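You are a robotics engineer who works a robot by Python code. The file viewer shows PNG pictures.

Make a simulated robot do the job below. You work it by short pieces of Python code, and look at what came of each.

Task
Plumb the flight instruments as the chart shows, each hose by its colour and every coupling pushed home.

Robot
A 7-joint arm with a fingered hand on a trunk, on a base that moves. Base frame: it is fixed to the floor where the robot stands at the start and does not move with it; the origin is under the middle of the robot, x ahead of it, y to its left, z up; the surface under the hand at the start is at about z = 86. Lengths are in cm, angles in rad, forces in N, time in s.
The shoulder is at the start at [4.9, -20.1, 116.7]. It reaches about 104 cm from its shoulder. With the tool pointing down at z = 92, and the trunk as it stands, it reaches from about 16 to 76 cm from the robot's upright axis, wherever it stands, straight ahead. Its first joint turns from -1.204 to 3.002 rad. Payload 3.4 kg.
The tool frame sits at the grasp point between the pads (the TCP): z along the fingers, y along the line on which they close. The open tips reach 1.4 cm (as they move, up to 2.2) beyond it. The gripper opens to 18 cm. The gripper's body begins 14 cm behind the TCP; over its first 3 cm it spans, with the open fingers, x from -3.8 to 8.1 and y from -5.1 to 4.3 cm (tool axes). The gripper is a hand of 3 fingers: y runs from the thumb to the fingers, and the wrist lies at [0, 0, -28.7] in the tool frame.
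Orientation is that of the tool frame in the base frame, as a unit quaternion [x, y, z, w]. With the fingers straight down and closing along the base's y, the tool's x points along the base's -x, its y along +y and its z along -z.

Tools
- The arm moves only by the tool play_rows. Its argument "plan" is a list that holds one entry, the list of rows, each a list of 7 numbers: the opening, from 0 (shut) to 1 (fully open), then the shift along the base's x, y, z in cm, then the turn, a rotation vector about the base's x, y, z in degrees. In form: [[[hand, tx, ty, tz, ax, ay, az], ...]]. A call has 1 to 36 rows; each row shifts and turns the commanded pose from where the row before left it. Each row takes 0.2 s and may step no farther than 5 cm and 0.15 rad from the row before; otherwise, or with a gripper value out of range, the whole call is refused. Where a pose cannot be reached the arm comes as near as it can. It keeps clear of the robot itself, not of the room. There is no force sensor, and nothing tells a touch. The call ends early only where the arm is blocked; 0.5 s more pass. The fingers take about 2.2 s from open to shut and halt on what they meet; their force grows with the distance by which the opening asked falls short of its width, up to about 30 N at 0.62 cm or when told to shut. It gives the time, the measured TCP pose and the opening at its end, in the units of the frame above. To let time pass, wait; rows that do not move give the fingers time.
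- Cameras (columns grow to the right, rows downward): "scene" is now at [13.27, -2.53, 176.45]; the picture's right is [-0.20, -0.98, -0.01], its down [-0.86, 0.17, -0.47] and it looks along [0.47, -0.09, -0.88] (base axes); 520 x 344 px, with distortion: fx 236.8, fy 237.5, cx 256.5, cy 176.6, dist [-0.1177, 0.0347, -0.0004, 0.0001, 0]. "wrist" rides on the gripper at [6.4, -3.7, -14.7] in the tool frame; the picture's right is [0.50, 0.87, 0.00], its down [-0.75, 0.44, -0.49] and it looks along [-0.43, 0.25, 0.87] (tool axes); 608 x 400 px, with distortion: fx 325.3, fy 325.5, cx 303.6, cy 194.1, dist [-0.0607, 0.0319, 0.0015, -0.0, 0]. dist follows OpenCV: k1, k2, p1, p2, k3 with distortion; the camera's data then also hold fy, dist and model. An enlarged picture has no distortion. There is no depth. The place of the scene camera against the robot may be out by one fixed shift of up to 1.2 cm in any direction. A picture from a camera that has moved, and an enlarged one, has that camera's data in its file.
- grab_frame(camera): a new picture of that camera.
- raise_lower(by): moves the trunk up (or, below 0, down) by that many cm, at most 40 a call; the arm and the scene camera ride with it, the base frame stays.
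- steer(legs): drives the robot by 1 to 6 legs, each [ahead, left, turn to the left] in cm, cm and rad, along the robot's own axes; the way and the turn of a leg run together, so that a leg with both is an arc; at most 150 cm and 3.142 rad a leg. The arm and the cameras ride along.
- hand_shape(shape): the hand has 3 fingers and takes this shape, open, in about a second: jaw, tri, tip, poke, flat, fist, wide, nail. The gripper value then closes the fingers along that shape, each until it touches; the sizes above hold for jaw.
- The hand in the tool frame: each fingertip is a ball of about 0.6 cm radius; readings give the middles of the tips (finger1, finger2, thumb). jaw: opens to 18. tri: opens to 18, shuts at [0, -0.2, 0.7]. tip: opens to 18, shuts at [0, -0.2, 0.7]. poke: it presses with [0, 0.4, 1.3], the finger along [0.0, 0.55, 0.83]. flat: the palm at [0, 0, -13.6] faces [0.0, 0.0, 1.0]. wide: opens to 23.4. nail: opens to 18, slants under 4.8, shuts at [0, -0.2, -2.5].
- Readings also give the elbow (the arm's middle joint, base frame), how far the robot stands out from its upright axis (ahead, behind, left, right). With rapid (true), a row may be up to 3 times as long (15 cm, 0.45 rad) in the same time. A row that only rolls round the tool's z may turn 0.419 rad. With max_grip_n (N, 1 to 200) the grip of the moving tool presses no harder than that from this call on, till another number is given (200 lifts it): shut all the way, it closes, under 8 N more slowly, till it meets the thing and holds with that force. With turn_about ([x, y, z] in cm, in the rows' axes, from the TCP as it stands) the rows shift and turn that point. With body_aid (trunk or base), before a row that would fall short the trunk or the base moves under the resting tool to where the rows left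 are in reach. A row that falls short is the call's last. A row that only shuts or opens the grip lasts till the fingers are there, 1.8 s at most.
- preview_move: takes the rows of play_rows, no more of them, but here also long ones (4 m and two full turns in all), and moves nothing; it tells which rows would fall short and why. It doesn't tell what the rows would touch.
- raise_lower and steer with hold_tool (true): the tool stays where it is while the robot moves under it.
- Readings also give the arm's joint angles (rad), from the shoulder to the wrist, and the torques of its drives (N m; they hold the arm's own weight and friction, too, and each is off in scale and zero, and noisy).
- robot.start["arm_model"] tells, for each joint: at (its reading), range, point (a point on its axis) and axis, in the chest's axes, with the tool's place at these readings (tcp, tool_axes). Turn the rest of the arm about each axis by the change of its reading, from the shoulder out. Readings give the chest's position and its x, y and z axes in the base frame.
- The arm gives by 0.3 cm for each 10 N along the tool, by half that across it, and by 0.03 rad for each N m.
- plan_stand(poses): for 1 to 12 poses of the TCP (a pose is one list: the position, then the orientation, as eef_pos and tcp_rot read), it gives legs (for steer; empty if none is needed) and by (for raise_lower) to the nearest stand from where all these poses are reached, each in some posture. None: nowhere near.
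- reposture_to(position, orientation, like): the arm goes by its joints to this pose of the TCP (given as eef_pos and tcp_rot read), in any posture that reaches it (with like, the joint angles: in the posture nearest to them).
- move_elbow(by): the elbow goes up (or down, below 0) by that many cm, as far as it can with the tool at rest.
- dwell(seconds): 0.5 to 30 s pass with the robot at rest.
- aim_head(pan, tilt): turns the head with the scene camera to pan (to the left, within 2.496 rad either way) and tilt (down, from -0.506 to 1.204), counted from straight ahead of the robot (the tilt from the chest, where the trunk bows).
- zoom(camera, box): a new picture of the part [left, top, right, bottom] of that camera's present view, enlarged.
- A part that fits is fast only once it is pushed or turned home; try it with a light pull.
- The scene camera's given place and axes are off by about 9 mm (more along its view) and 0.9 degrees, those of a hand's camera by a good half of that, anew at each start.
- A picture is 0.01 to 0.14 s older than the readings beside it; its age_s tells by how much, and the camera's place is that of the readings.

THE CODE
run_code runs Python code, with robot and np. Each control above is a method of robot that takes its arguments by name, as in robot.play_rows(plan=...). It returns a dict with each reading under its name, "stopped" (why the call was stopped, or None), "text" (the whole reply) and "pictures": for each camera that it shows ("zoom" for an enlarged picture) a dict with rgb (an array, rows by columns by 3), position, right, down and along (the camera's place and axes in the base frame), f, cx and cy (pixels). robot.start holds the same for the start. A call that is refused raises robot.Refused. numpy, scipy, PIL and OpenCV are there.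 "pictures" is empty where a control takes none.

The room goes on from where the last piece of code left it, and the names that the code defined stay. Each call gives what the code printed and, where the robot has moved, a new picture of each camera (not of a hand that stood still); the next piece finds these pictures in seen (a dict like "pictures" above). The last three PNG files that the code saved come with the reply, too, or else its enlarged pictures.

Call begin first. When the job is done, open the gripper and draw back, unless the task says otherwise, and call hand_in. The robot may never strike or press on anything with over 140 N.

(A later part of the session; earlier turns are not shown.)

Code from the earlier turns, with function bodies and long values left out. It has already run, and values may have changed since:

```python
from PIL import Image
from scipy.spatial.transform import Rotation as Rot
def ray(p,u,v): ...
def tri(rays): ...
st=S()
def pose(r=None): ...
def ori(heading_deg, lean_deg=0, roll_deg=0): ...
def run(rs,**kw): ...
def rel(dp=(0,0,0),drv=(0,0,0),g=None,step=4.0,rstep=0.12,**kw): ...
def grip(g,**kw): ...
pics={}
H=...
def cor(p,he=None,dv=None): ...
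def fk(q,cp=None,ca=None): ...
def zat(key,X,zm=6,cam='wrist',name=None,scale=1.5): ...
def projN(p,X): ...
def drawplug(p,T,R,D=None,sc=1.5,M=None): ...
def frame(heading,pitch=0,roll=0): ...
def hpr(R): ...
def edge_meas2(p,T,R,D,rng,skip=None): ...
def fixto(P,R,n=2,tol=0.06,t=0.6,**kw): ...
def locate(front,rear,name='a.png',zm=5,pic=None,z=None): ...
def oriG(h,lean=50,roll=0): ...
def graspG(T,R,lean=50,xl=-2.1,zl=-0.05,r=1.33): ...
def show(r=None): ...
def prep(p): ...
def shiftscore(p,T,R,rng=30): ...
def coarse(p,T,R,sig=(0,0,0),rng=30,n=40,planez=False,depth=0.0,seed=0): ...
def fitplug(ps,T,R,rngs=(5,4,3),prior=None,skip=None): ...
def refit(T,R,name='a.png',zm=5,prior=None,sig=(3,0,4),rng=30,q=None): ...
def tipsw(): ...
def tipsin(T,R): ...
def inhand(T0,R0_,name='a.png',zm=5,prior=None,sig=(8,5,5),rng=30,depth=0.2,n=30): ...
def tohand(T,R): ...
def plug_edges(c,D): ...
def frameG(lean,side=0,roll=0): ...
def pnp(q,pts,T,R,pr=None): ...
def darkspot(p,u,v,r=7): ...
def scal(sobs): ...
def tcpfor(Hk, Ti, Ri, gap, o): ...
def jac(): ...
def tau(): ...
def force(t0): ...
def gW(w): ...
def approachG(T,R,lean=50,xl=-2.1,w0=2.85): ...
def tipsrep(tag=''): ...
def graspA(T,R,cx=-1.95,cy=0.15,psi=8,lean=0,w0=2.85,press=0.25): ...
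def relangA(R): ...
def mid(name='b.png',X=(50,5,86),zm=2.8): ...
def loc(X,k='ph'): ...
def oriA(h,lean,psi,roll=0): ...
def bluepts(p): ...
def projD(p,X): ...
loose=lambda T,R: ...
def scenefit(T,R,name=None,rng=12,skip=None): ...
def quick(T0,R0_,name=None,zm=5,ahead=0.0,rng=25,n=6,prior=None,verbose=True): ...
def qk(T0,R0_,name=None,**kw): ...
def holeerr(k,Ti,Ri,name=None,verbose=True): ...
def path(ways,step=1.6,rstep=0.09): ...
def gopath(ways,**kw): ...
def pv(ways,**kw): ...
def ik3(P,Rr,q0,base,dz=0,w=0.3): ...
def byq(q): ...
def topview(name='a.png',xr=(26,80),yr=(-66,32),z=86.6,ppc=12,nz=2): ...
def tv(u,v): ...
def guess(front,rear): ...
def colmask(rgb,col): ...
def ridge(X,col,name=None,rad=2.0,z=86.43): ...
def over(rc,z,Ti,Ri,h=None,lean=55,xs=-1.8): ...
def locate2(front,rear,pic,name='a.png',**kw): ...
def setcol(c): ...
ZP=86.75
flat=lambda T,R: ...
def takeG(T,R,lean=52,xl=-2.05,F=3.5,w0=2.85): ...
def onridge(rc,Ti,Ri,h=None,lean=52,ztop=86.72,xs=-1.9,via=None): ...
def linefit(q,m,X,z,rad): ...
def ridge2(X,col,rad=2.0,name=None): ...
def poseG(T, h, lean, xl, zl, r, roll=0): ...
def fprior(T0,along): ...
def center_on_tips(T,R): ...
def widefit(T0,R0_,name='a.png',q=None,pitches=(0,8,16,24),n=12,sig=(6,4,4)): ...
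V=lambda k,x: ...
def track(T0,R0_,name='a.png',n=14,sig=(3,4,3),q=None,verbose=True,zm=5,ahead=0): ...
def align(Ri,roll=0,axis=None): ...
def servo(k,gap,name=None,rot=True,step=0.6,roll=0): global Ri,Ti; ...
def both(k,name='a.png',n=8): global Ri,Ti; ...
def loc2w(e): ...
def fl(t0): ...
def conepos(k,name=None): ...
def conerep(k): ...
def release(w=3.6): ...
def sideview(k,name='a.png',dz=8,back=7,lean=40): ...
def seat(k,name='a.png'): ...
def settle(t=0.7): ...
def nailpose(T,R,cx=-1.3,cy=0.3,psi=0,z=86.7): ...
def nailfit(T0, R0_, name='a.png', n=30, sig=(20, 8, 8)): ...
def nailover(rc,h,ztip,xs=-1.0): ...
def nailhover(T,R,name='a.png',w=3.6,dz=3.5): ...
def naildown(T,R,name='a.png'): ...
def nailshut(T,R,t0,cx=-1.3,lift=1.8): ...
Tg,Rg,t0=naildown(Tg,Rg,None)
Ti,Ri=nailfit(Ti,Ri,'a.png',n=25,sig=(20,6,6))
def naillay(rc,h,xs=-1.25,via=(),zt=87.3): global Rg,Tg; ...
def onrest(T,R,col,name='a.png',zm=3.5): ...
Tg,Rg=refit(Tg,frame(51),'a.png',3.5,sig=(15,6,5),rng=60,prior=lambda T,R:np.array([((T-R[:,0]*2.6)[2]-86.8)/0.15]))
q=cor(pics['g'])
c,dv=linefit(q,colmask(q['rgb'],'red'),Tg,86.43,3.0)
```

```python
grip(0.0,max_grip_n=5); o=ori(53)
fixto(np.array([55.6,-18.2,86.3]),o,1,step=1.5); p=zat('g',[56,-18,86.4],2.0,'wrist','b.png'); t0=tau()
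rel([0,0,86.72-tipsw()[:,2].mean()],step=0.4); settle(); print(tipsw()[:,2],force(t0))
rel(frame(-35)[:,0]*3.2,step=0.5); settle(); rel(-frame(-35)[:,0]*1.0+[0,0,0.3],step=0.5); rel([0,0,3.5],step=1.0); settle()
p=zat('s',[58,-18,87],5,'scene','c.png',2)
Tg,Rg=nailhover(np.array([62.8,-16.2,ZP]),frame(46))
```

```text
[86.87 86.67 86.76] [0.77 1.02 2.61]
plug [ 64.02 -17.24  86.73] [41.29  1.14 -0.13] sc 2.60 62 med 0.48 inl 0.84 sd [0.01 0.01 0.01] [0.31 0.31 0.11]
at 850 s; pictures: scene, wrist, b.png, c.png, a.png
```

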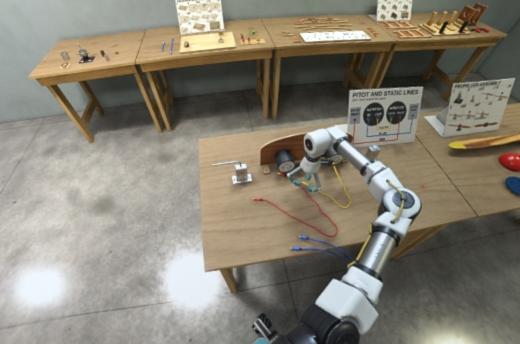

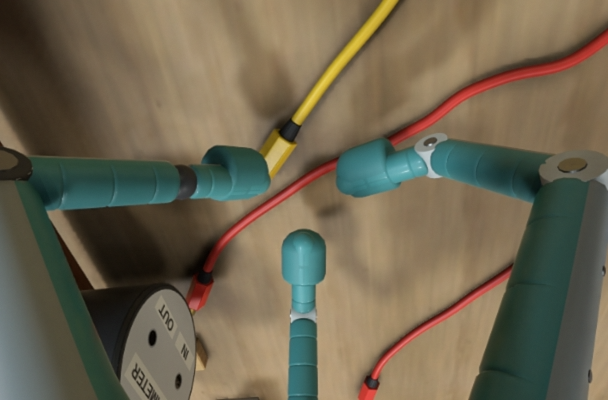

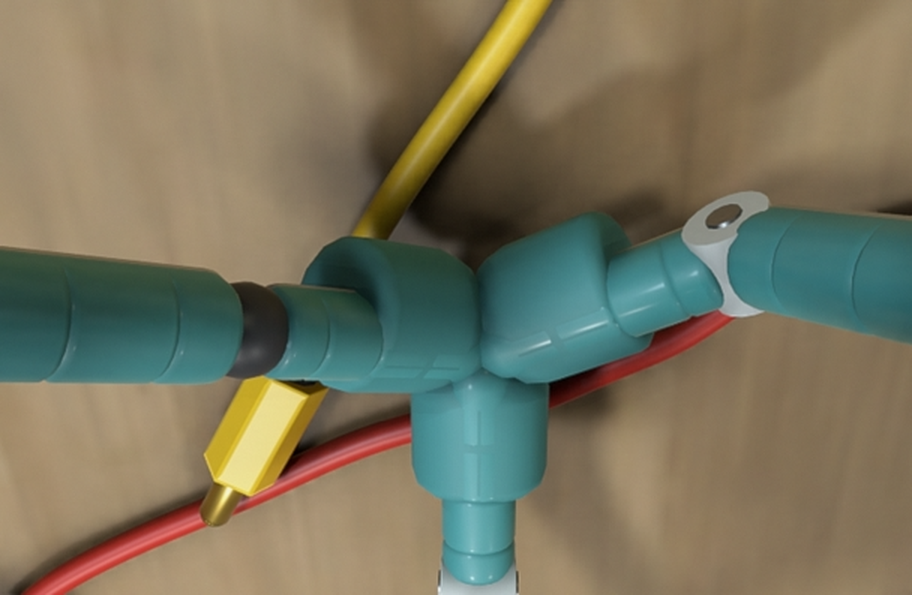

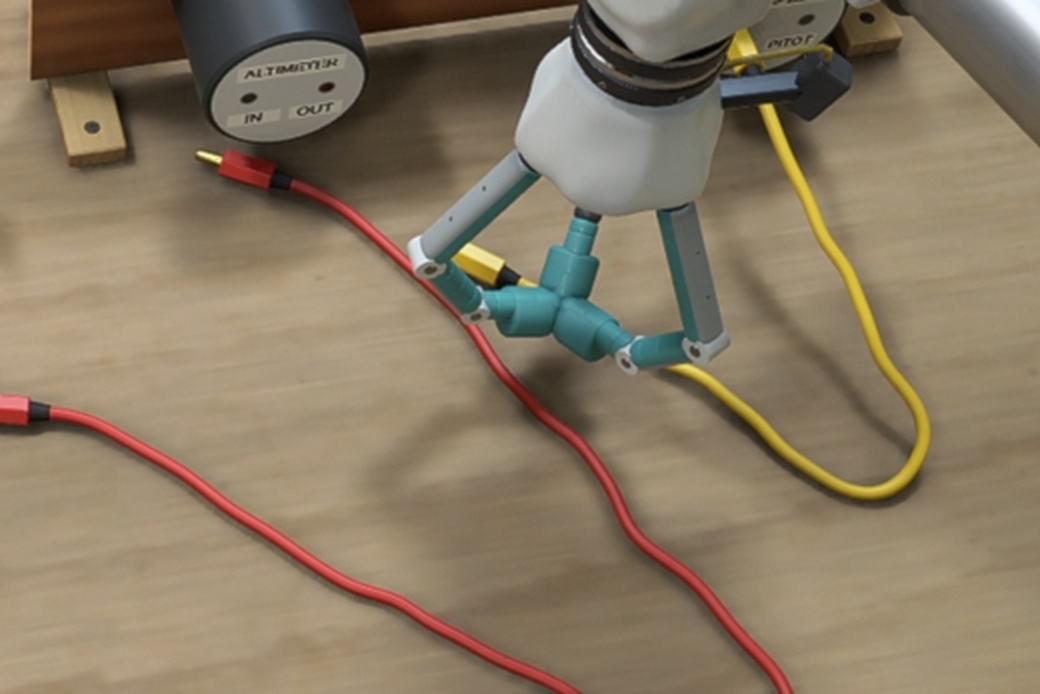

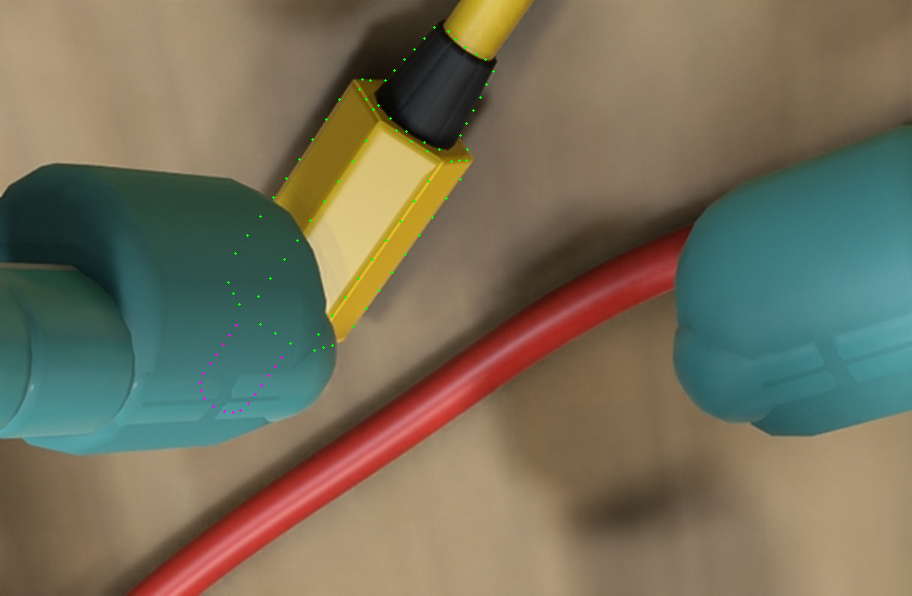

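```python
Tg,Rg=nailhover(Tg,Rg,dz=3.5) if False else (Tg,Rg)
P,o=nailpose(Tg,Rg,-1.3,0.5); fixto(P+[0,0,3.8],o,1,step=1.0)
Tg,Rg=refit(Tg,Rg,'a.png',3.5,sig=(3,0,6),rng=40)
q=cor(zat('r',[61,-15,86.4],2.0,'wrist','b.png')); m=colmask(q['rgb'],'red'); F_=frame(hpr(Rg)[0])
for x in (66,64,62,60,58,56):
    c,dv=linefit(q,m,[x,-14.5],86.43,1.0); print(c,np.degrees(np.arctan2(dv[1],dv[0])).round(0),F_.T@(c-Tg))
```

```text
plug [ 64.03 -17.2   86.73] [41.75  0.31 -0.4 ] sc 4.71 98 med 0.29 inl 0.88 sd [0.   0.01 0.01] [0.21 0.2  0.06]
[ 65.82 -14.14  86.43] 26.0 [ 3.38  1.08 -0.3 ]
[ 64.17 -14.9   86.43] 23.0 [ 1.65  1.62 -0.3 ]
[ 62.52 -15.63  86.43] 25.0 [-0.08  2.18 -0.3 ]
[ 61.32 -16.3   86.43] 36.0 [-1.42  2.48 -0.3 ]
code66:6: RuntimeWarning: Mean of empty slice.
  s_=W[np.linalg.norm(W-c,axis=1)<rad]; m_=s_.mean(0); dv=np.linalg.svd(s_-m_,full_matrices=False)[2][0]; dv*=np.sign(dv[1]+1e-9); nv=np.cross(ez,dv); o_=(s_-m_)@nv
numpy/_core/_methods.py:136: RuntimeWarning: invalid value encountered in divide
  ret = um.true_divide(
Traceback (most recent call last):
  File "code123", line 6, in <module>
    c,dv=linefit(q,m,[x,-14.5],86.43,1.0); print(c,np.degrees(np.arctan2(dv[1],dv[0])).round(0),F_.T@(c-Tg))
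         ~~~~~~~^^^^^^^^^^^^^^^^^^^^^^^^^
  File "code66", line 6, in linefit
    s_=W[np.linalg.norm(W-c,axis=1)<rad]; m_=s_.mean(0); dv=np.linalg.svd(s_-m_,full_matrices=False)[2][0]; dv*=np.sign(dv[1]+1e-9); nv=np.cross(ez,dv); o_=(s_-m_)@nv
                                                            ~~~~~~~~~~~~~~~~~~~~~~~~~~~~~~~~~~~~~~~~~~~^^^
IndexError: index 0 is out of bounds for axis 0 with size 0
at 852 s; pictures: scene, wrist, a.png, b.png
```

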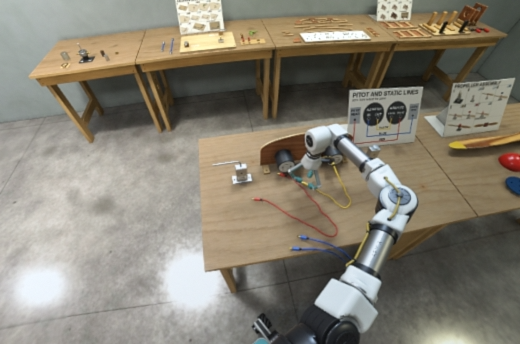

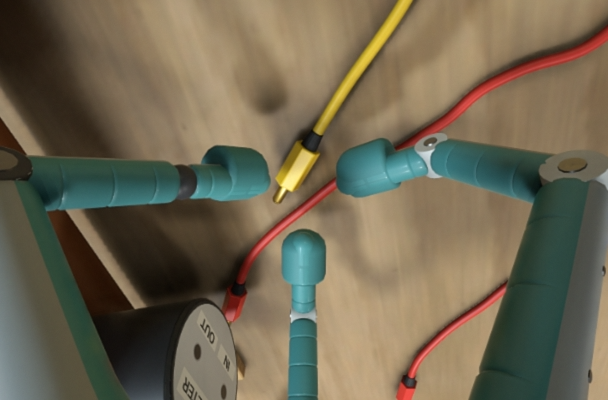

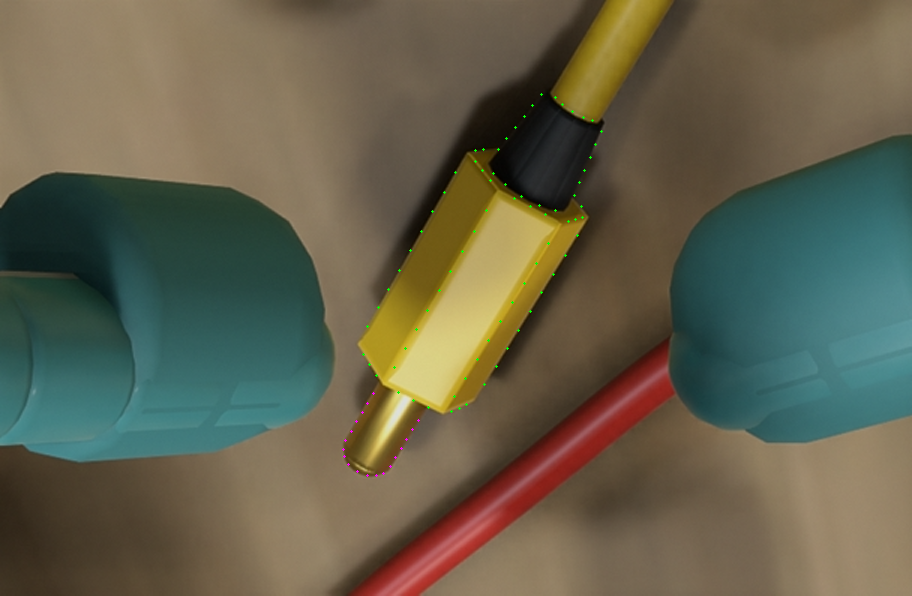

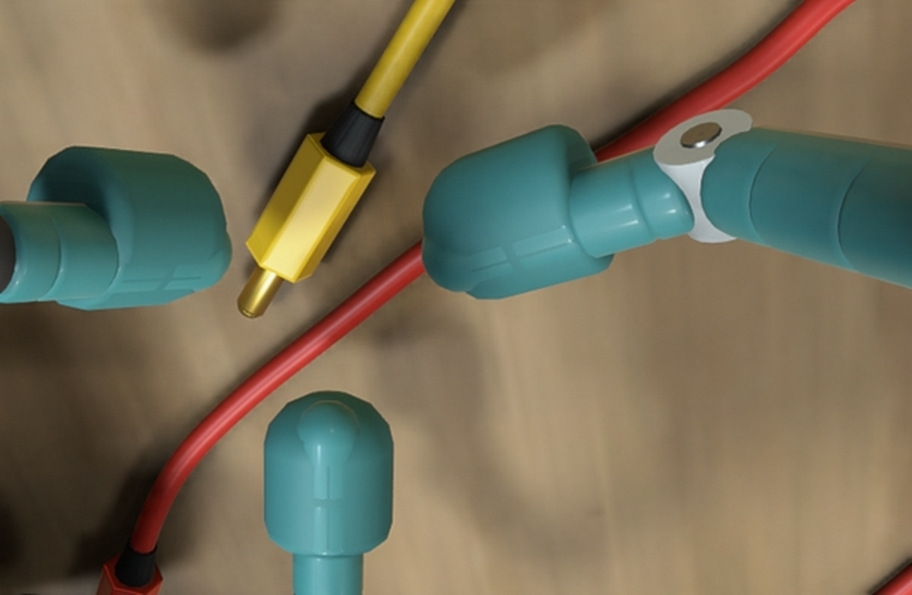

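```python
o=pose()[1]
gopath([([54,-19,95],o)],step=3); st.last=robot.hand_shape(shape='jaw'); grip(gW(2.85),max_grip_n=20)
gopath([([62.5,-18.3,91.5],o)],step=3); settle()
Tg,Rg=refit(Tg,Rg,None,3.5,sig=(3,0,3),rng=30)
q=cor(zat('r',[61,-15,86.4],2.0,'wrist')); m=colmask(q['rgb'],'red')
for x in ([65,-14.5],[63,-15.4],[61,-16.3],[59,-16.8],[57,-17]):
    try: c,dv=linefit(q,m,x,86.43,1.3); print(c,np.degrees(np.arctan2(dv[1],dv[0])).round(0))
    except Exception as e: print(x,'hidden')
t0=graspA(Tg,Rg)
Tg2,Rg2=refit(Tg,Rg,'a.png',3.5,sig=(3,0,3),rng=30); print(tipsin(Tg2,Rg2))
```

```text
plug [ 63.84 -17.27  86.72] [42.05  0.03 -0.79] sc 4.47 95 med 0.47 inl 0.78 sd [0.   0.01 0.01] [0.26 0.25 0.07]
[ 65.01 -14.52  86.43] 25.0
[ 63.01 -15.41  86.43] 24.0
[ 61.03 -16.36  86.43] 27.0
[59, -16.8] hidden
[ 57.03 -17.1   86.43] 18.0
above [[-3.65, 0.92, 0.32], [-0.04, 1.44, 0.34], [-1.48, -1.74, 0.15]]
down [ 62.41 -18.15  87.65] [[-3.54, 1.02, 0.26], [-0.1, 1.59, 0.28], [-1.36, -1.63, 0.09]] [0.47 0.63 8.36]
plug [ 63.83 -17.33  86.71] [41.73 -0.25 -0.66] sc 4.61 99 med 0.51 inl 0.83 sd [0.   0.01 0.01] [0.23 0.22 0.07]
[[-3.5, 1.03, 0.25], [-0.06, 1.62, 0.3], [-1.3, -1.6, 0.1]]
at 867 s; pictures: scene, wrist, a.png
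```

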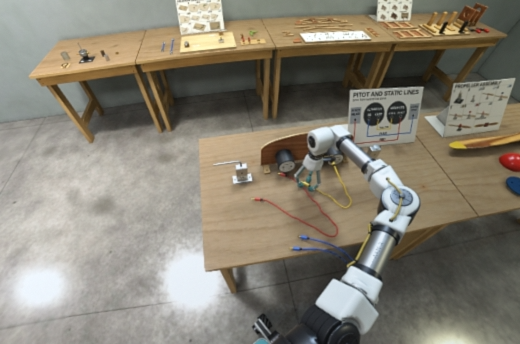

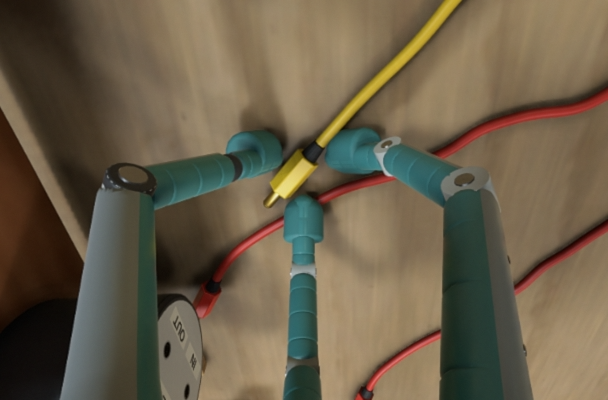

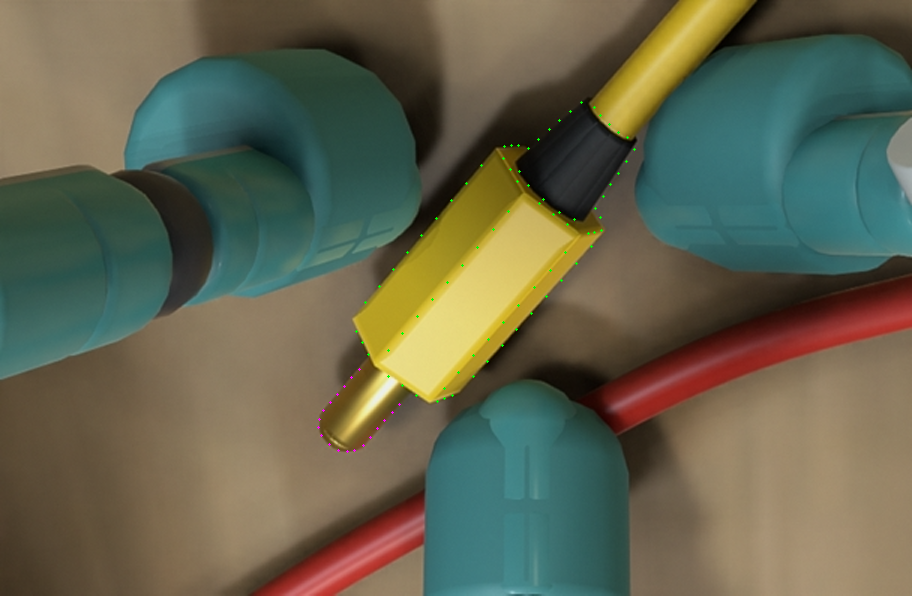

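```python
Tg,Rg=Tg2,Rg2; F=frame(hpr(Rg)[0])
rel([0,0,0.45],step=0.3); rel(F@np.array([-0.25,-0.15,0]),g=gW(2.3),max_grip_n=4); settle(0.6); print(st.last['grip_width'],tipsin(Tg,Rg),force(t0))
rel([0,0,-0.5],step=0.25); settle(0.6); print(tipsin(Tg,Rg),tipsw()[:,2],force(t0))
Tg2,Rg2=refit(Tg,Rg,'a.png',3.5,sig=(3,0,3),rng=30); print(tipsin(Tg2,Rg2))
```

```text
2.22 [[-3.68, 0.81, 0.12], [-0.55, 1.31, 0.06], [-1.76, -1.63, 0.25]] [-0.09  0.07 -0.73]
[[-3.64, 0.88, 0.01], [-0.44, 1.32, 0.02], [-1.67, -1.64, -0.03]] [86.72 86.71 86.71] [-1.12 -0.45  8.29]
plug [ 64.02 -17.4   86.73] [41.67  0.42 -1.1 ] sc 4.52 94 med 0.43 inl 0.77 sd [0.   0.01 0.01] [0.24 0.23 0.07]
[[-3.74, 1.05, 0.04], [-0.54, 1.49, 0.02], [-1.77, -1.47, -0.04]]
at 871 s; pictures: scene, wrist, a.png
```

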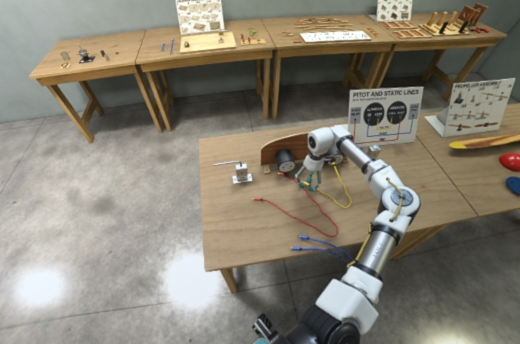

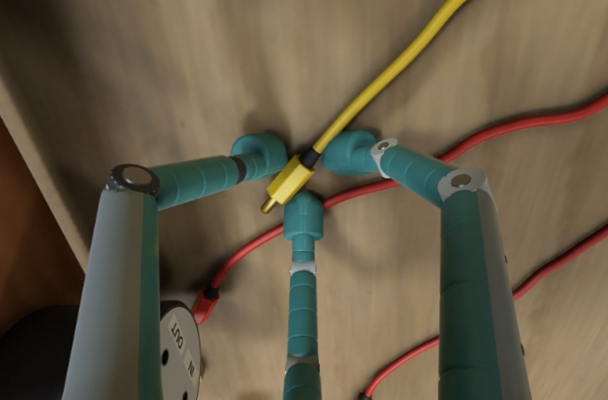

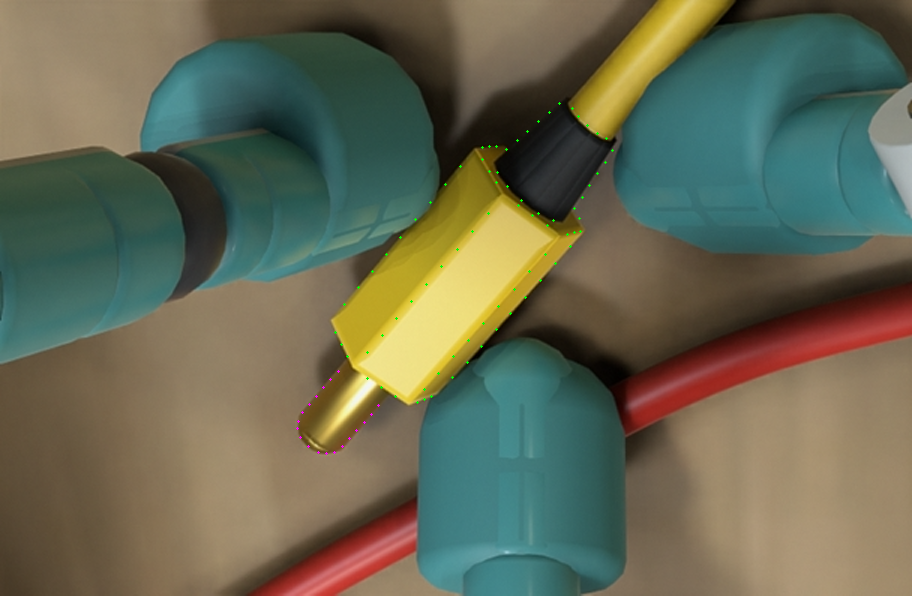

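```python
Tg,Rg=Tg2,Rg2
rel(F@np.array([0.3,-0.05,0.1]),step=0.2); grip(0.0,max_grip_n=6); settle(0.5); print(st.last['grip_width'],tipsin(Tg,Rg),force(t0))
Ti,Ri=tohand(Tg,Rg)
rel([0,0,1.4],step=0.5); settle(0.5); print(st.last['grip_width'])
Ti,Ri=nailfit(Ti,Ri,'a.png',n=10,sig=(15,4,4))
```

```text
1.83 [[-2.97, 0.84, 0.11], [-0.96, 1.09, 0.06], [-1.52, -1.27, -0.16]] [-0.38 -0.02  3.86]
1.66
w 1.66 Ti [-2.12 -0.59  1.12] world [ 64.34 -17.27  87.37] [42.8  1.6 -5.7] sc 3.63 n 58 inl 0.88 tips [[-3.2, 0.69, 0.65], [-1.38, 0.85, 0.64], [-2.04, -1.06, 0.5]]
at 874 s; pictures: scene, wrist, a.png
```

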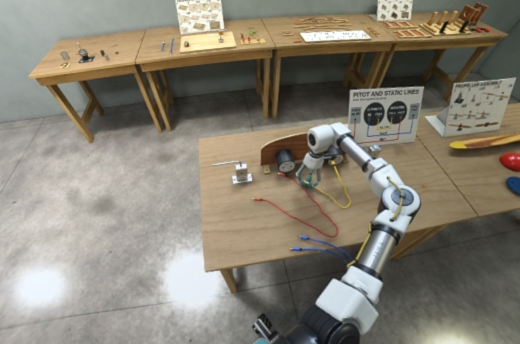

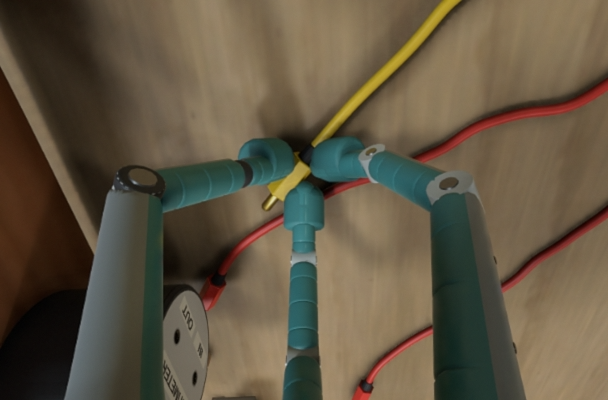

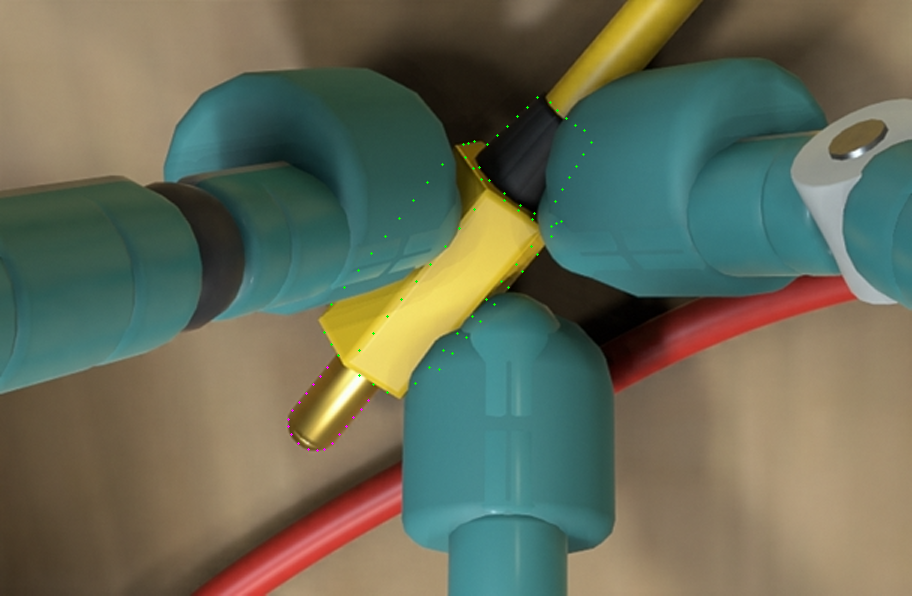

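```python
rc=np.array([61.65,-15.9]); P0,o0=pose(); o=Rot.from_euler('z',6,degrees=True)*o0
X=Ti+Ri[:,0]*-2.35; P=np.array([rc[0],rc[1],87.65])-o.apply(X)
run(path([(P0+[0,0,0.4],o0),(P,o),(P-[0,0,0.3],o)],step=0.8)); settle(0.5); print(st.last['grip_width'])
p=zat('g',np.r_[rc,87.3],3.5,'wrist','b.png')
rel(g=gW(2.2)); settle(0.5); rel(g=gW(3.0)); settle(0.7); rel([0,0,3.0],step=0.8); settle(1.0)
Rg=frame(49); Tg=np.r_[rc,87.35]+Rg[:,0]*2.0
Tg,Rg=onrest(Tg,Rg,'red')
```

```text
1.66
plug [ 63.22 -14.08  87.3 ] [46.77  3.22  1.43] sc 4.35 88 med 0.29 inl 0.85 sd [0.   0.01 0.03] [0.35 0.29 0.1 ]
ridge crosses at xl -2.75 angle -30
at 882 s; pictures: scene, wrist, b.png, a.png
```

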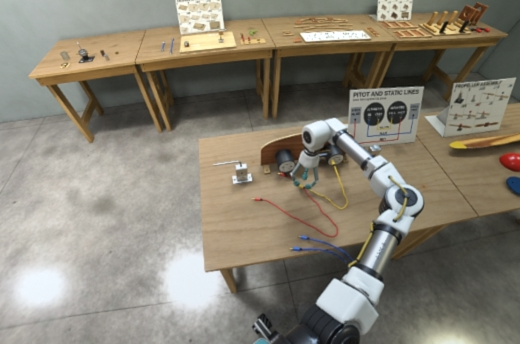

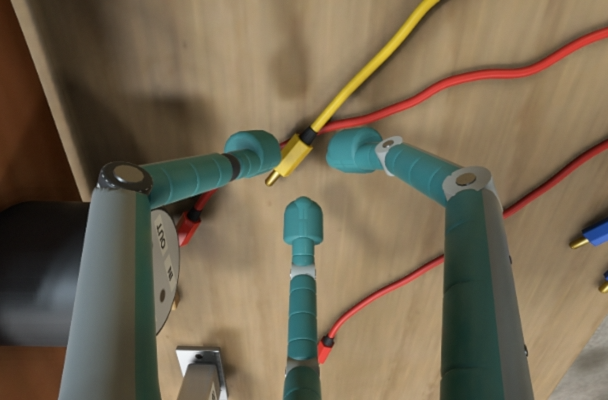

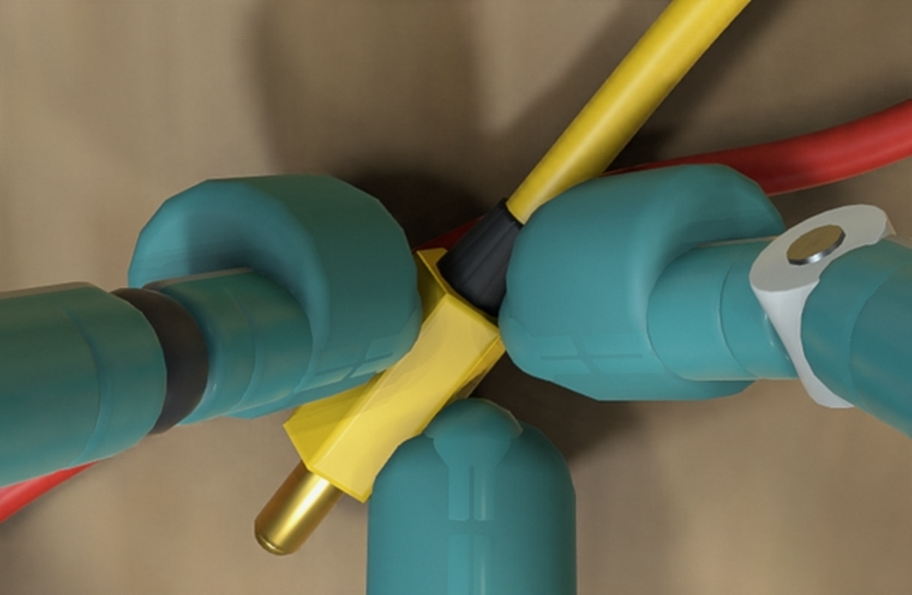

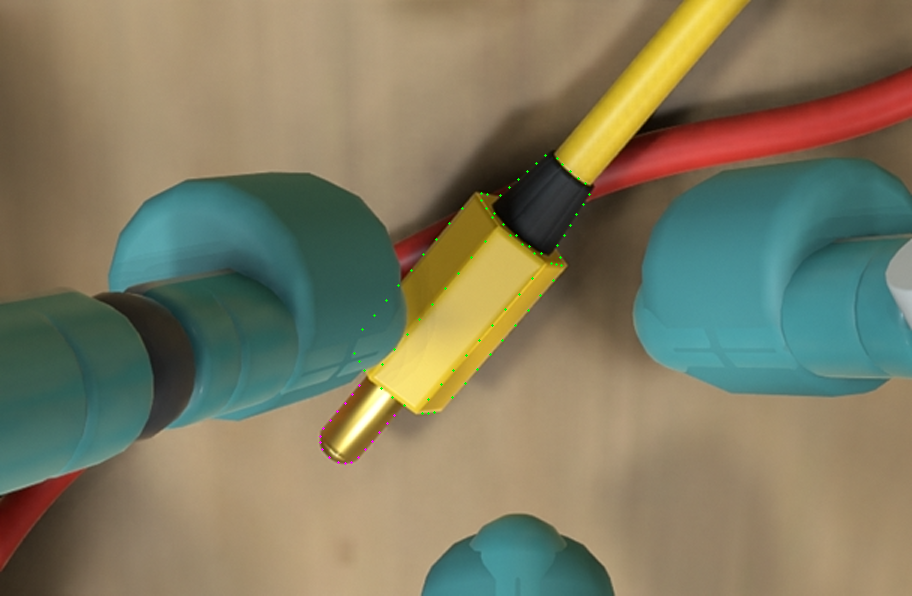

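```python
q1=cor(pics['g']); h=hpr(Rg)[0]
def twoview(q1,T,R,name='a.png',zm=4.5):
    T2,R2=refit(T,R,None,zm,sig=(4,4,4),rng=40,prior=lambda T_,R_:np.array([(T_[2]-T[2])/0.2]))
    q2=cor(pics['g']); out=[]
    for xs in (0,-2.6):
        X,e=tri([ray(q1,*projN(q1,T+R[:,0]*xs)[0]),ray(q2,*projN(q2,T2+R2[:,0]*xs)[0])]); out.append(X); print('xl',xs,X,np.round(e,2))
    if name: Image.fromarray(drawplug(q2,T2,R2)).save(name)
    return T2,R2,out
P,o=poseG(Tg,h,55,-2.2,86.7,1.9)
rel([-1,-1,3],step=2); grip(gW(2.6))
if gopath([(P+[-2,-2,6],o),(P+[-0.5,-0.5,2.8],o)],step=2,rstep=0.12):
    settle(1.0); show(); T2,R2,out=twoview(q1,Tg,Rg)
    q=cor(pics['g']); c,dv=linefit(q,colmask(q['rgb'],'red'),T2-R2[:,0]*2,86.43,3.0); F_=frame(hpr(R2)[0]); print(F_.T@(c-T2),F_.T@dv)
```

```text
t 888.3 p [ 61.19 -15.96  90.87] zt head 47.0 lean 55.2 side 0.1 w 2.51 tips [[1.74, 0.88, 0.74], [-1.75, 0.87, 0.71], [-0.01, -1.85, 0.77]] q [-0.312, 0.918, 0.88, 1.433, -1.405, 1.299, -1.061] elbow [11.13, -26.68, 96.76]
plug [ 63.25 -14.12  87.36] [46.84  2.7   2.22] sc 4.24 62 med 0.40 inl 0.97 sd [0.01 0.03 0.03] [0.45 0.41 0.09]
xl 0 [ 63.23 -14.11  87.35] [0.02 0.02]
xl -2.6 [ 61.46 -16.    87.23] [0.02 0.02]
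[-2.41 -0.51 -0.93] [ 0.77 -0.63  0.  ]
at 888 s; pictures: scene, wrist, a.png
```

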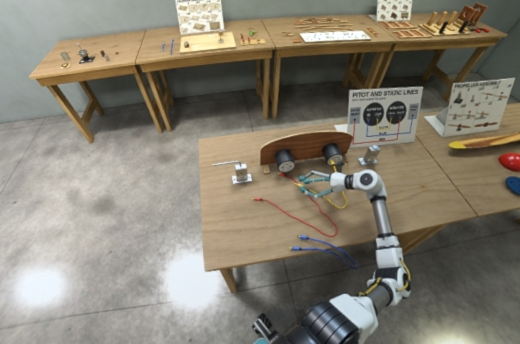

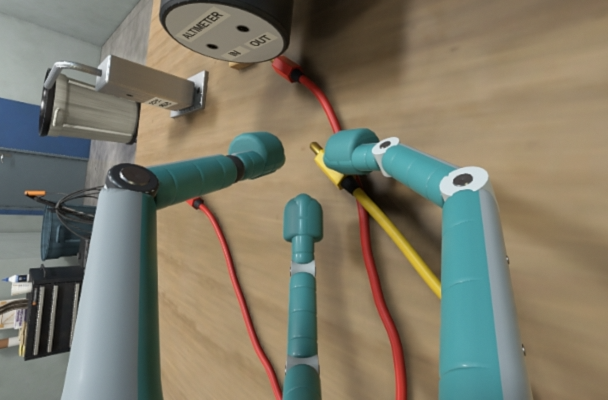

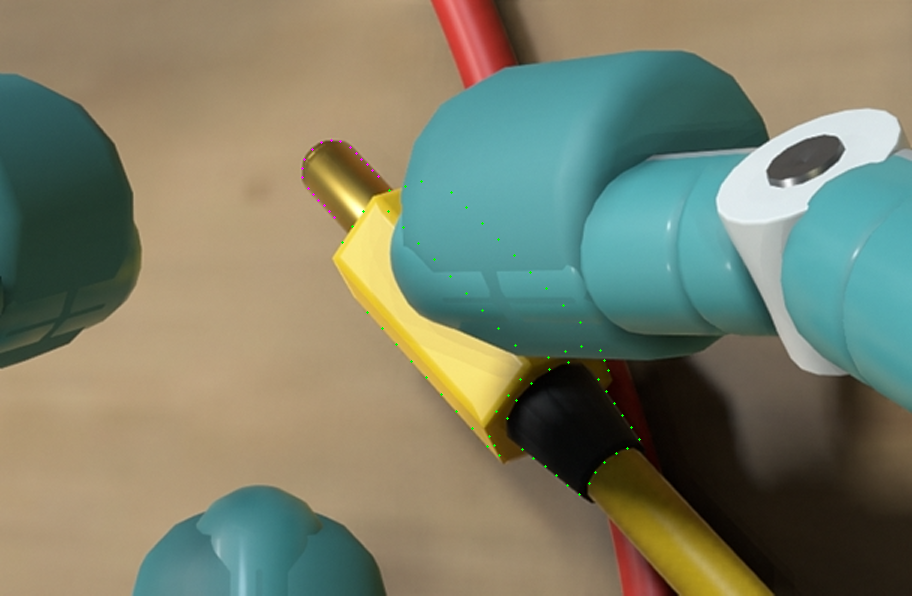

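```python
Tg,Rg=np.array([63.24,-14.12,87.35]),R2; h=hpr(Rg)[0]
P,o=poseG(Tg,h,55,-2.6,86.7,1.9)
fixto(P+[0,0,1.6],o,2,step=0.8); t0=tau(); print(tipsin(Tg,Rg))
fixto(P+[0,0,0.5],o,1,step=0.4); print(tipsin(Tg,Rg),force(t0))
rel([0,0,P[2]-pose()[0][2]],step=0.25); settle(); print(tipsin(Tg,Rg),tipsw()[:,2],force(t0))
Tg2,Rg2=refit(Tg,Rg,'a.png',4.5,sig=(4,4,4),rng=40,prior=lambda T,R:np.array([(T[2]-87.35)/0.06])); print(tipsin(Tg2,Rg2))
```

```text
[[-2.54, -1.51, 1.21], [-2.56, 1.98, 1.09], [-0.85, 0.32, 3.28]]
[[-2.46, -1.68, 0.12], [-2.48, 1.8, 0.01], [-0.76, 0.15, 2.19]] [ 0.26 -0.07  0.05]
[[-2.4, -1.76, -0.34], [-2.42, 1.73, -0.46], [-0.7, 0.07, 1.73]] [86.83 86.85 89.04] [ 0.28  0.14 -0.07]
plug [ 63.29 -14.13  87.26] [46.73  2.24  0.56] sc 4.35 76 med 0.25 inl 0.91 sd [0.01 0.02 0.02] [0.19 0.15 0.08]
[[-2.42, -1.71, -0.33], [-2.44, 1.78, -0.34], [-0.74, 0.06, 1.81]]
at 898 s; pictures: scene, wrist, a.png
```

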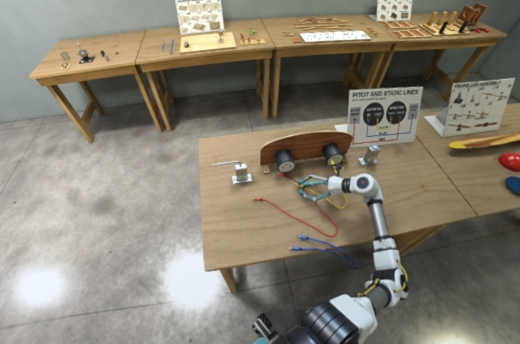

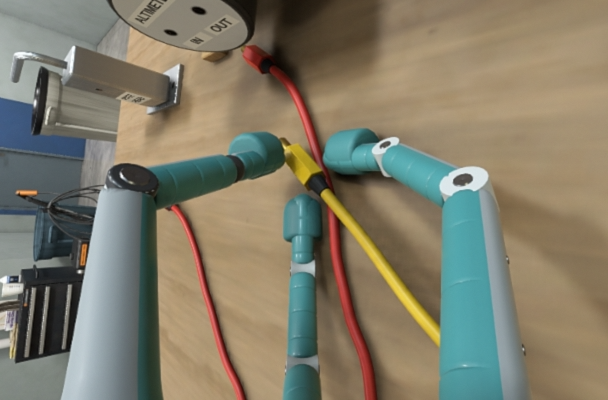

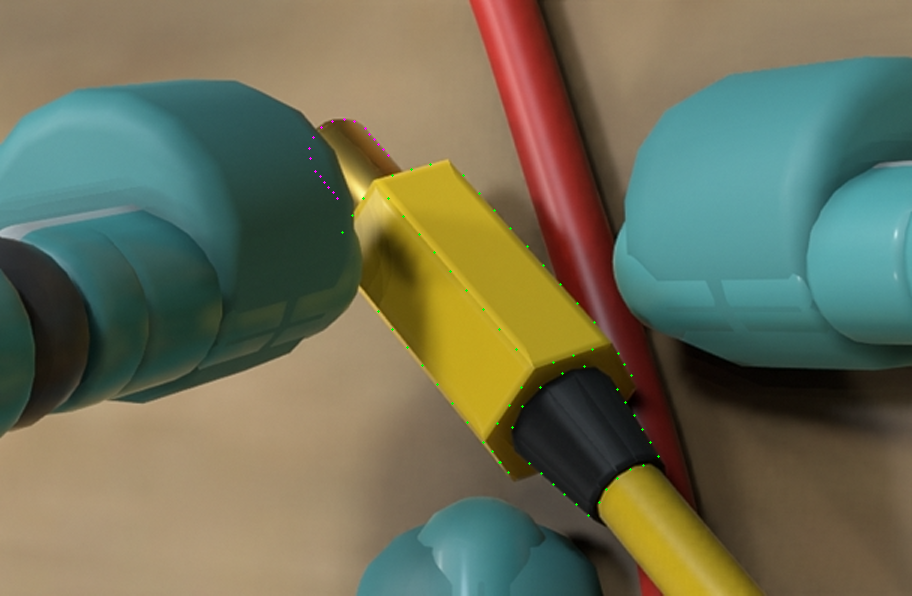

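```python
Tg,Rg=Tg2,Rg2
def closeG(T,R,t0,dx=0.2,dy=0.0):
    h=hpr(R)[0]
    rel(frame(h)@np.array([dx,dy,86.63-tipsw()[:2,2].mean()]),step=0.2); settle(0.5); print(tipsin(T,R),force(t0))
    rel([0,0,-0.15],g=gW(1.8),max_grip_n=5); rel(); settle(0.5); print(st.last['grip_width'],tipsin(T,R),force(t0))
    grip(0.0); settle(0.6); print(st.last['grip_width'],tipsin(T,R),force(t0))
    Ti,Ri=tohand(T,R)
    p=zat('g',T-R[:,0]*1.3,4.5,'wrist','b.png')
    rel([0,0,1.2],step=0.4); settle(0.5); print(st.last['grip_width']); grip(0.0,max_grip_n=8); settle(2.0); print(st.last['grip_width'],st.last['fingertips'])
    return Ti,Ri
Ti,Ri=closeG(Tg,Rg,t0,0.2,-0.03)
Ti,Ri=widefit(Ti,Ri,'a.png',pitches=(0,10,20,28))
```

```text
[[-2.24, -1.58, -0.5], [-2.27, 1.91, -0.52], [-0.57, 0.21, 1.63]] [ 0.01 -0.12  1.39]
1.34 [[-2.08, -1.13, -0.48], [-2.11, 1.3, -0.43], [-0.89, 0.02, 1.06]] [-0.3  -0.22  1.91]
1.21 [[-2.02, -0.91, -0.32], [-2.05, 0.96, -0.45], [-0.99, -0.02, 0.96]] [-0.13 -0.6   1.81]
1.21
1.25 [[0.86, 0.61, 0.71], [-0.96, 0.59, 0.73], [0.06, -1.0, 0.57]]
t 906.5 w 1.25 T [-0.17 -0.62  2.32] lean/side [68.3  0.4] world hpr [ 47.3 -13.4  -1. ] sc 3.25 n 46 inl 0.80 tips [[-1.96, -1.01, -0.57], [-1.92, 0.81, -0.52], [-1.49, -0.24, 1.0]]
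at 907 s; pictures: scene, wrist, b.png, a.png
```

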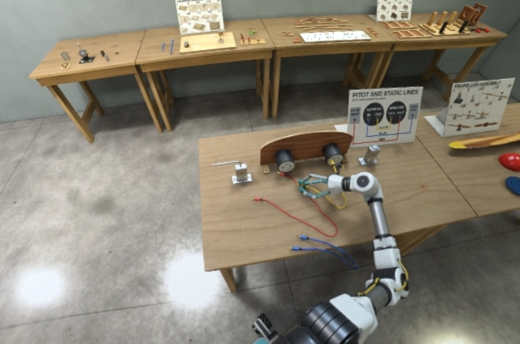

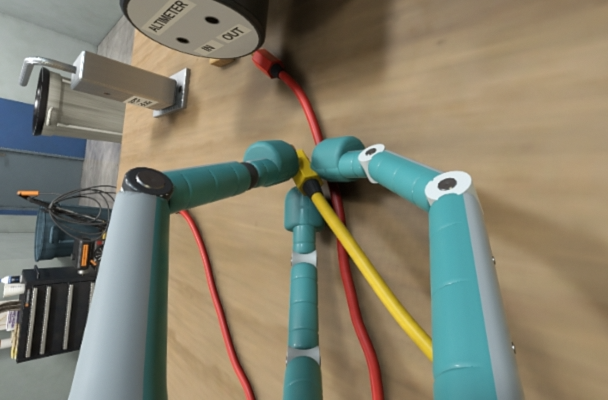

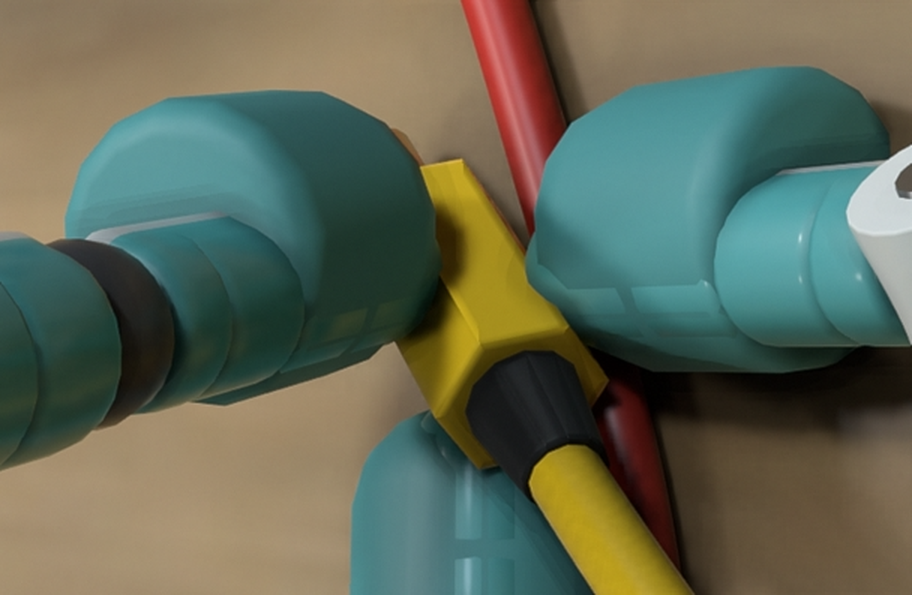

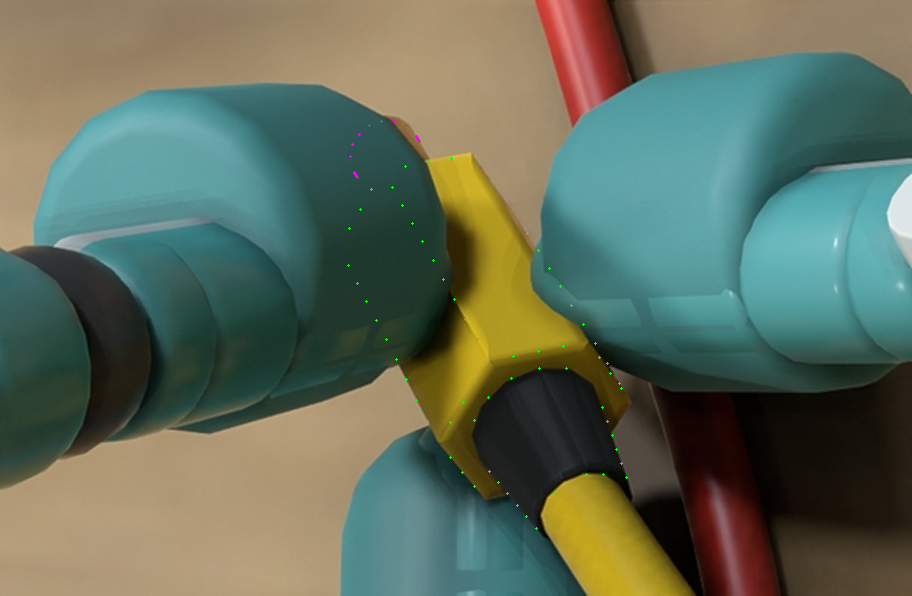

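```python
ok=gopath([(pose()[0]+[-2,-1,3.5],oriG(42,60)),([60,-14,94],oriG(25,68))],step=1.2,rstep=0.06); settle(2.0)
Ti,Ri=widefit(Ti,Ri,'a.png',pitches=(0,6,12))
o=align(Ri); q0=np.array(st.last['joint angles']); base=st.last['robot x, y, heading']
for gap in (3,-1.4): print(ik3(tcpfor(H['aOUT'],Ti,Ri,gap,o),o,q0,base))
print(pv([(tcpfor(H['aOUT'],Ti,Ri,3,o),o),(tcpfor(H['aOUT'],Ti,Ri,-1.6,o),o)],step=1.3,rstep=0.07)); show()
```

```text
t 911.6 w 1.18 T [-0.14 -0.09  2.2 ] lean/side [78.4  3.5] world hpr [ 28.4 -10.4   1.2] sc 3.21 n 46 inl 0.78 tips [[-1.78, -0.97, -0.4], [-1.7, 0.86, -0.4], [-1.33, -0.04, 1.16]]
(array([ 0.16, -0.01,  1.  ,  2.15, -2.61,  0.94, -0.5 ]), 0.02, 0.26, array([ 9.42,  4.79, 78.43]))
(array([ 0.27,  0.02,  0.99,  2.04, -2.65,  0.92, -0.55]), 0.02, 0.22, array([13.71,  5.52, 79.23]))
(13, 'every row is in reach')
t 911.6 p [ 60.23 -13.97  94.27] zt head 25.0 lean 67.9 side 0.3 w 1.18 tips [[0.93, 0.65, 0.6], [-0.9, 0.65, 0.57], [-0.02, -0.96, 0.67]] q [-0.38, 0.628, 0.99, 1.841, -1.655, 0.963, -0.686] elbow [3.44, -22.39, 90.15]
at 916 s; pictures: scene, wrist, a.png
```

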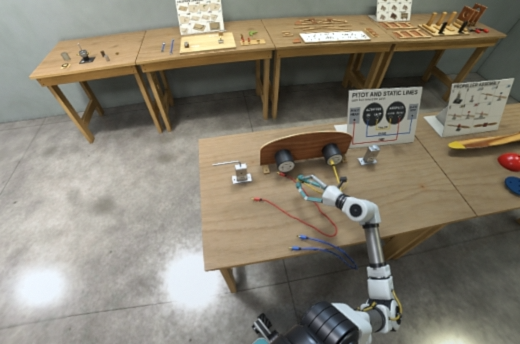

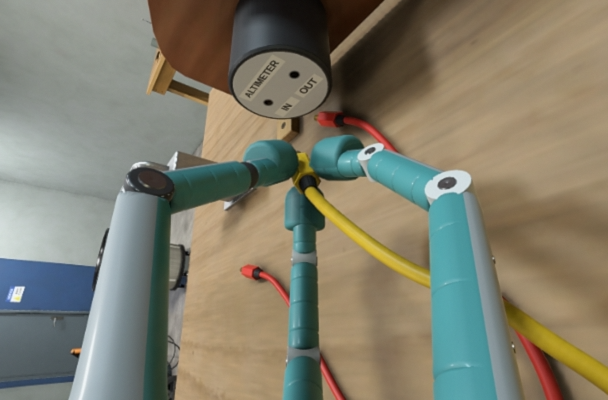

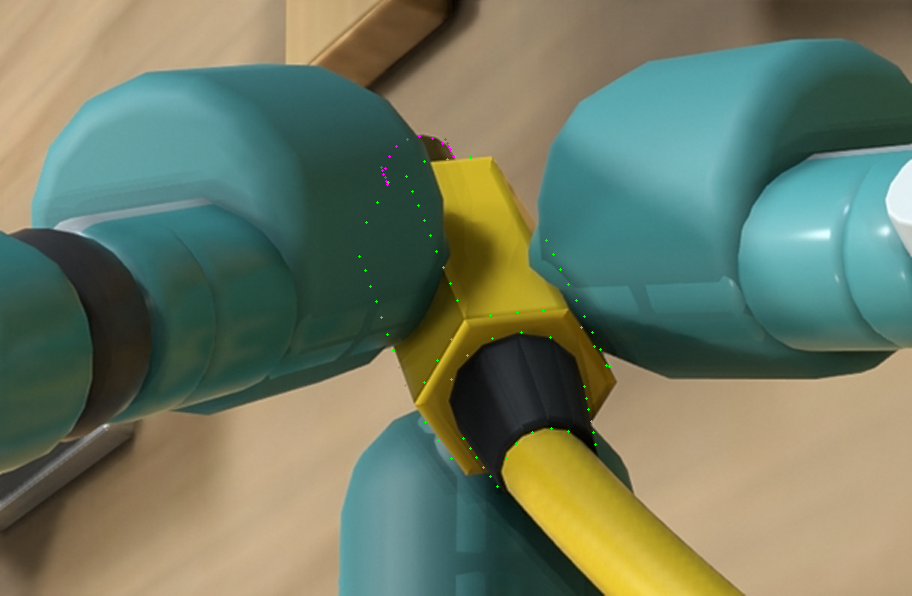

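```python
def clear():
    p,R,pts=fk(np.array(st.last['joint angles'])); E,W=pts[3],pts[5]; ds=[]
    for s in np.linspace(0,1,21):
        X=E+(W-E)*s; xe=32.5+0.083*(X[1]-1); ds.append(np.hypot(max(xe-X[0],0),max(X[2]-86.1,0,82-X[2])))
    print('   forearm axis to table %.1f'%min(ds),'elbow',E.round(0),'wrist',W.round(0),'q',st.last['joint angles'])
    return min(ds)
clear()
o=align(Ri); P=tcpfor(H['aOUT'],Ti,Ri,3,o); P0,o0=pose()
om=Rot.from_rotvec((o*o0.inv()).as_rotvec()*0.55)*o0
gopath([((P+P0)/2+[0,0,0.5],om)],step=1.3,rstep=0.07); settle(); c=clear()
if c>8.5:
    gopath([(P,o)],step=1.3,rstep=0.07); settle(0.8); clear()
    Ti,Ri=track(Ti,Ri,'a.png'); e,Hm=holeerr('aOUT',Ti,Ri,'b.png')
```

```text
forearm axis to table 15.3 elbow [  3. -22.  90.] wrist [ 36. -25. 105.] q [-0.38, 0.628, 0.99, 1.841, -1.655, 0.963, -0.686]
   forearm axis to table 13.4 elbow [  2. -17.  86.] wrist [ 34. -15. 103.] q [-0.293, 0.464, 0.923, 2.072, -2.203, 0.813, -0.253]
   forearm axis to table 9.3 elbow [ 5. -7. 80.] wrist [ 36.  -7. 100.] q [-0.073, 0.239, 0.843, 2.196, -2.707, 0.86, -0.058]
t 925.7 w 1.06 T [-0.25 -0.19  2.49] lean/side [83.6  6. ] world hpr [-2.4 -5.4 -2.3] sc 3.27 n 47 inl 0.79 tips [[-2.04, -0.96, -0.49], [-1.79, 0.8, -0.6], [-1.74, -0.1, 0.96]]
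   hole found True off [-0.   -0.04 -0.04]  hole-tip (gap,left,up) [ 2.69 -0.15  0.14]
at 930 s; pictures: scene, wrist, a.png, b.png
```

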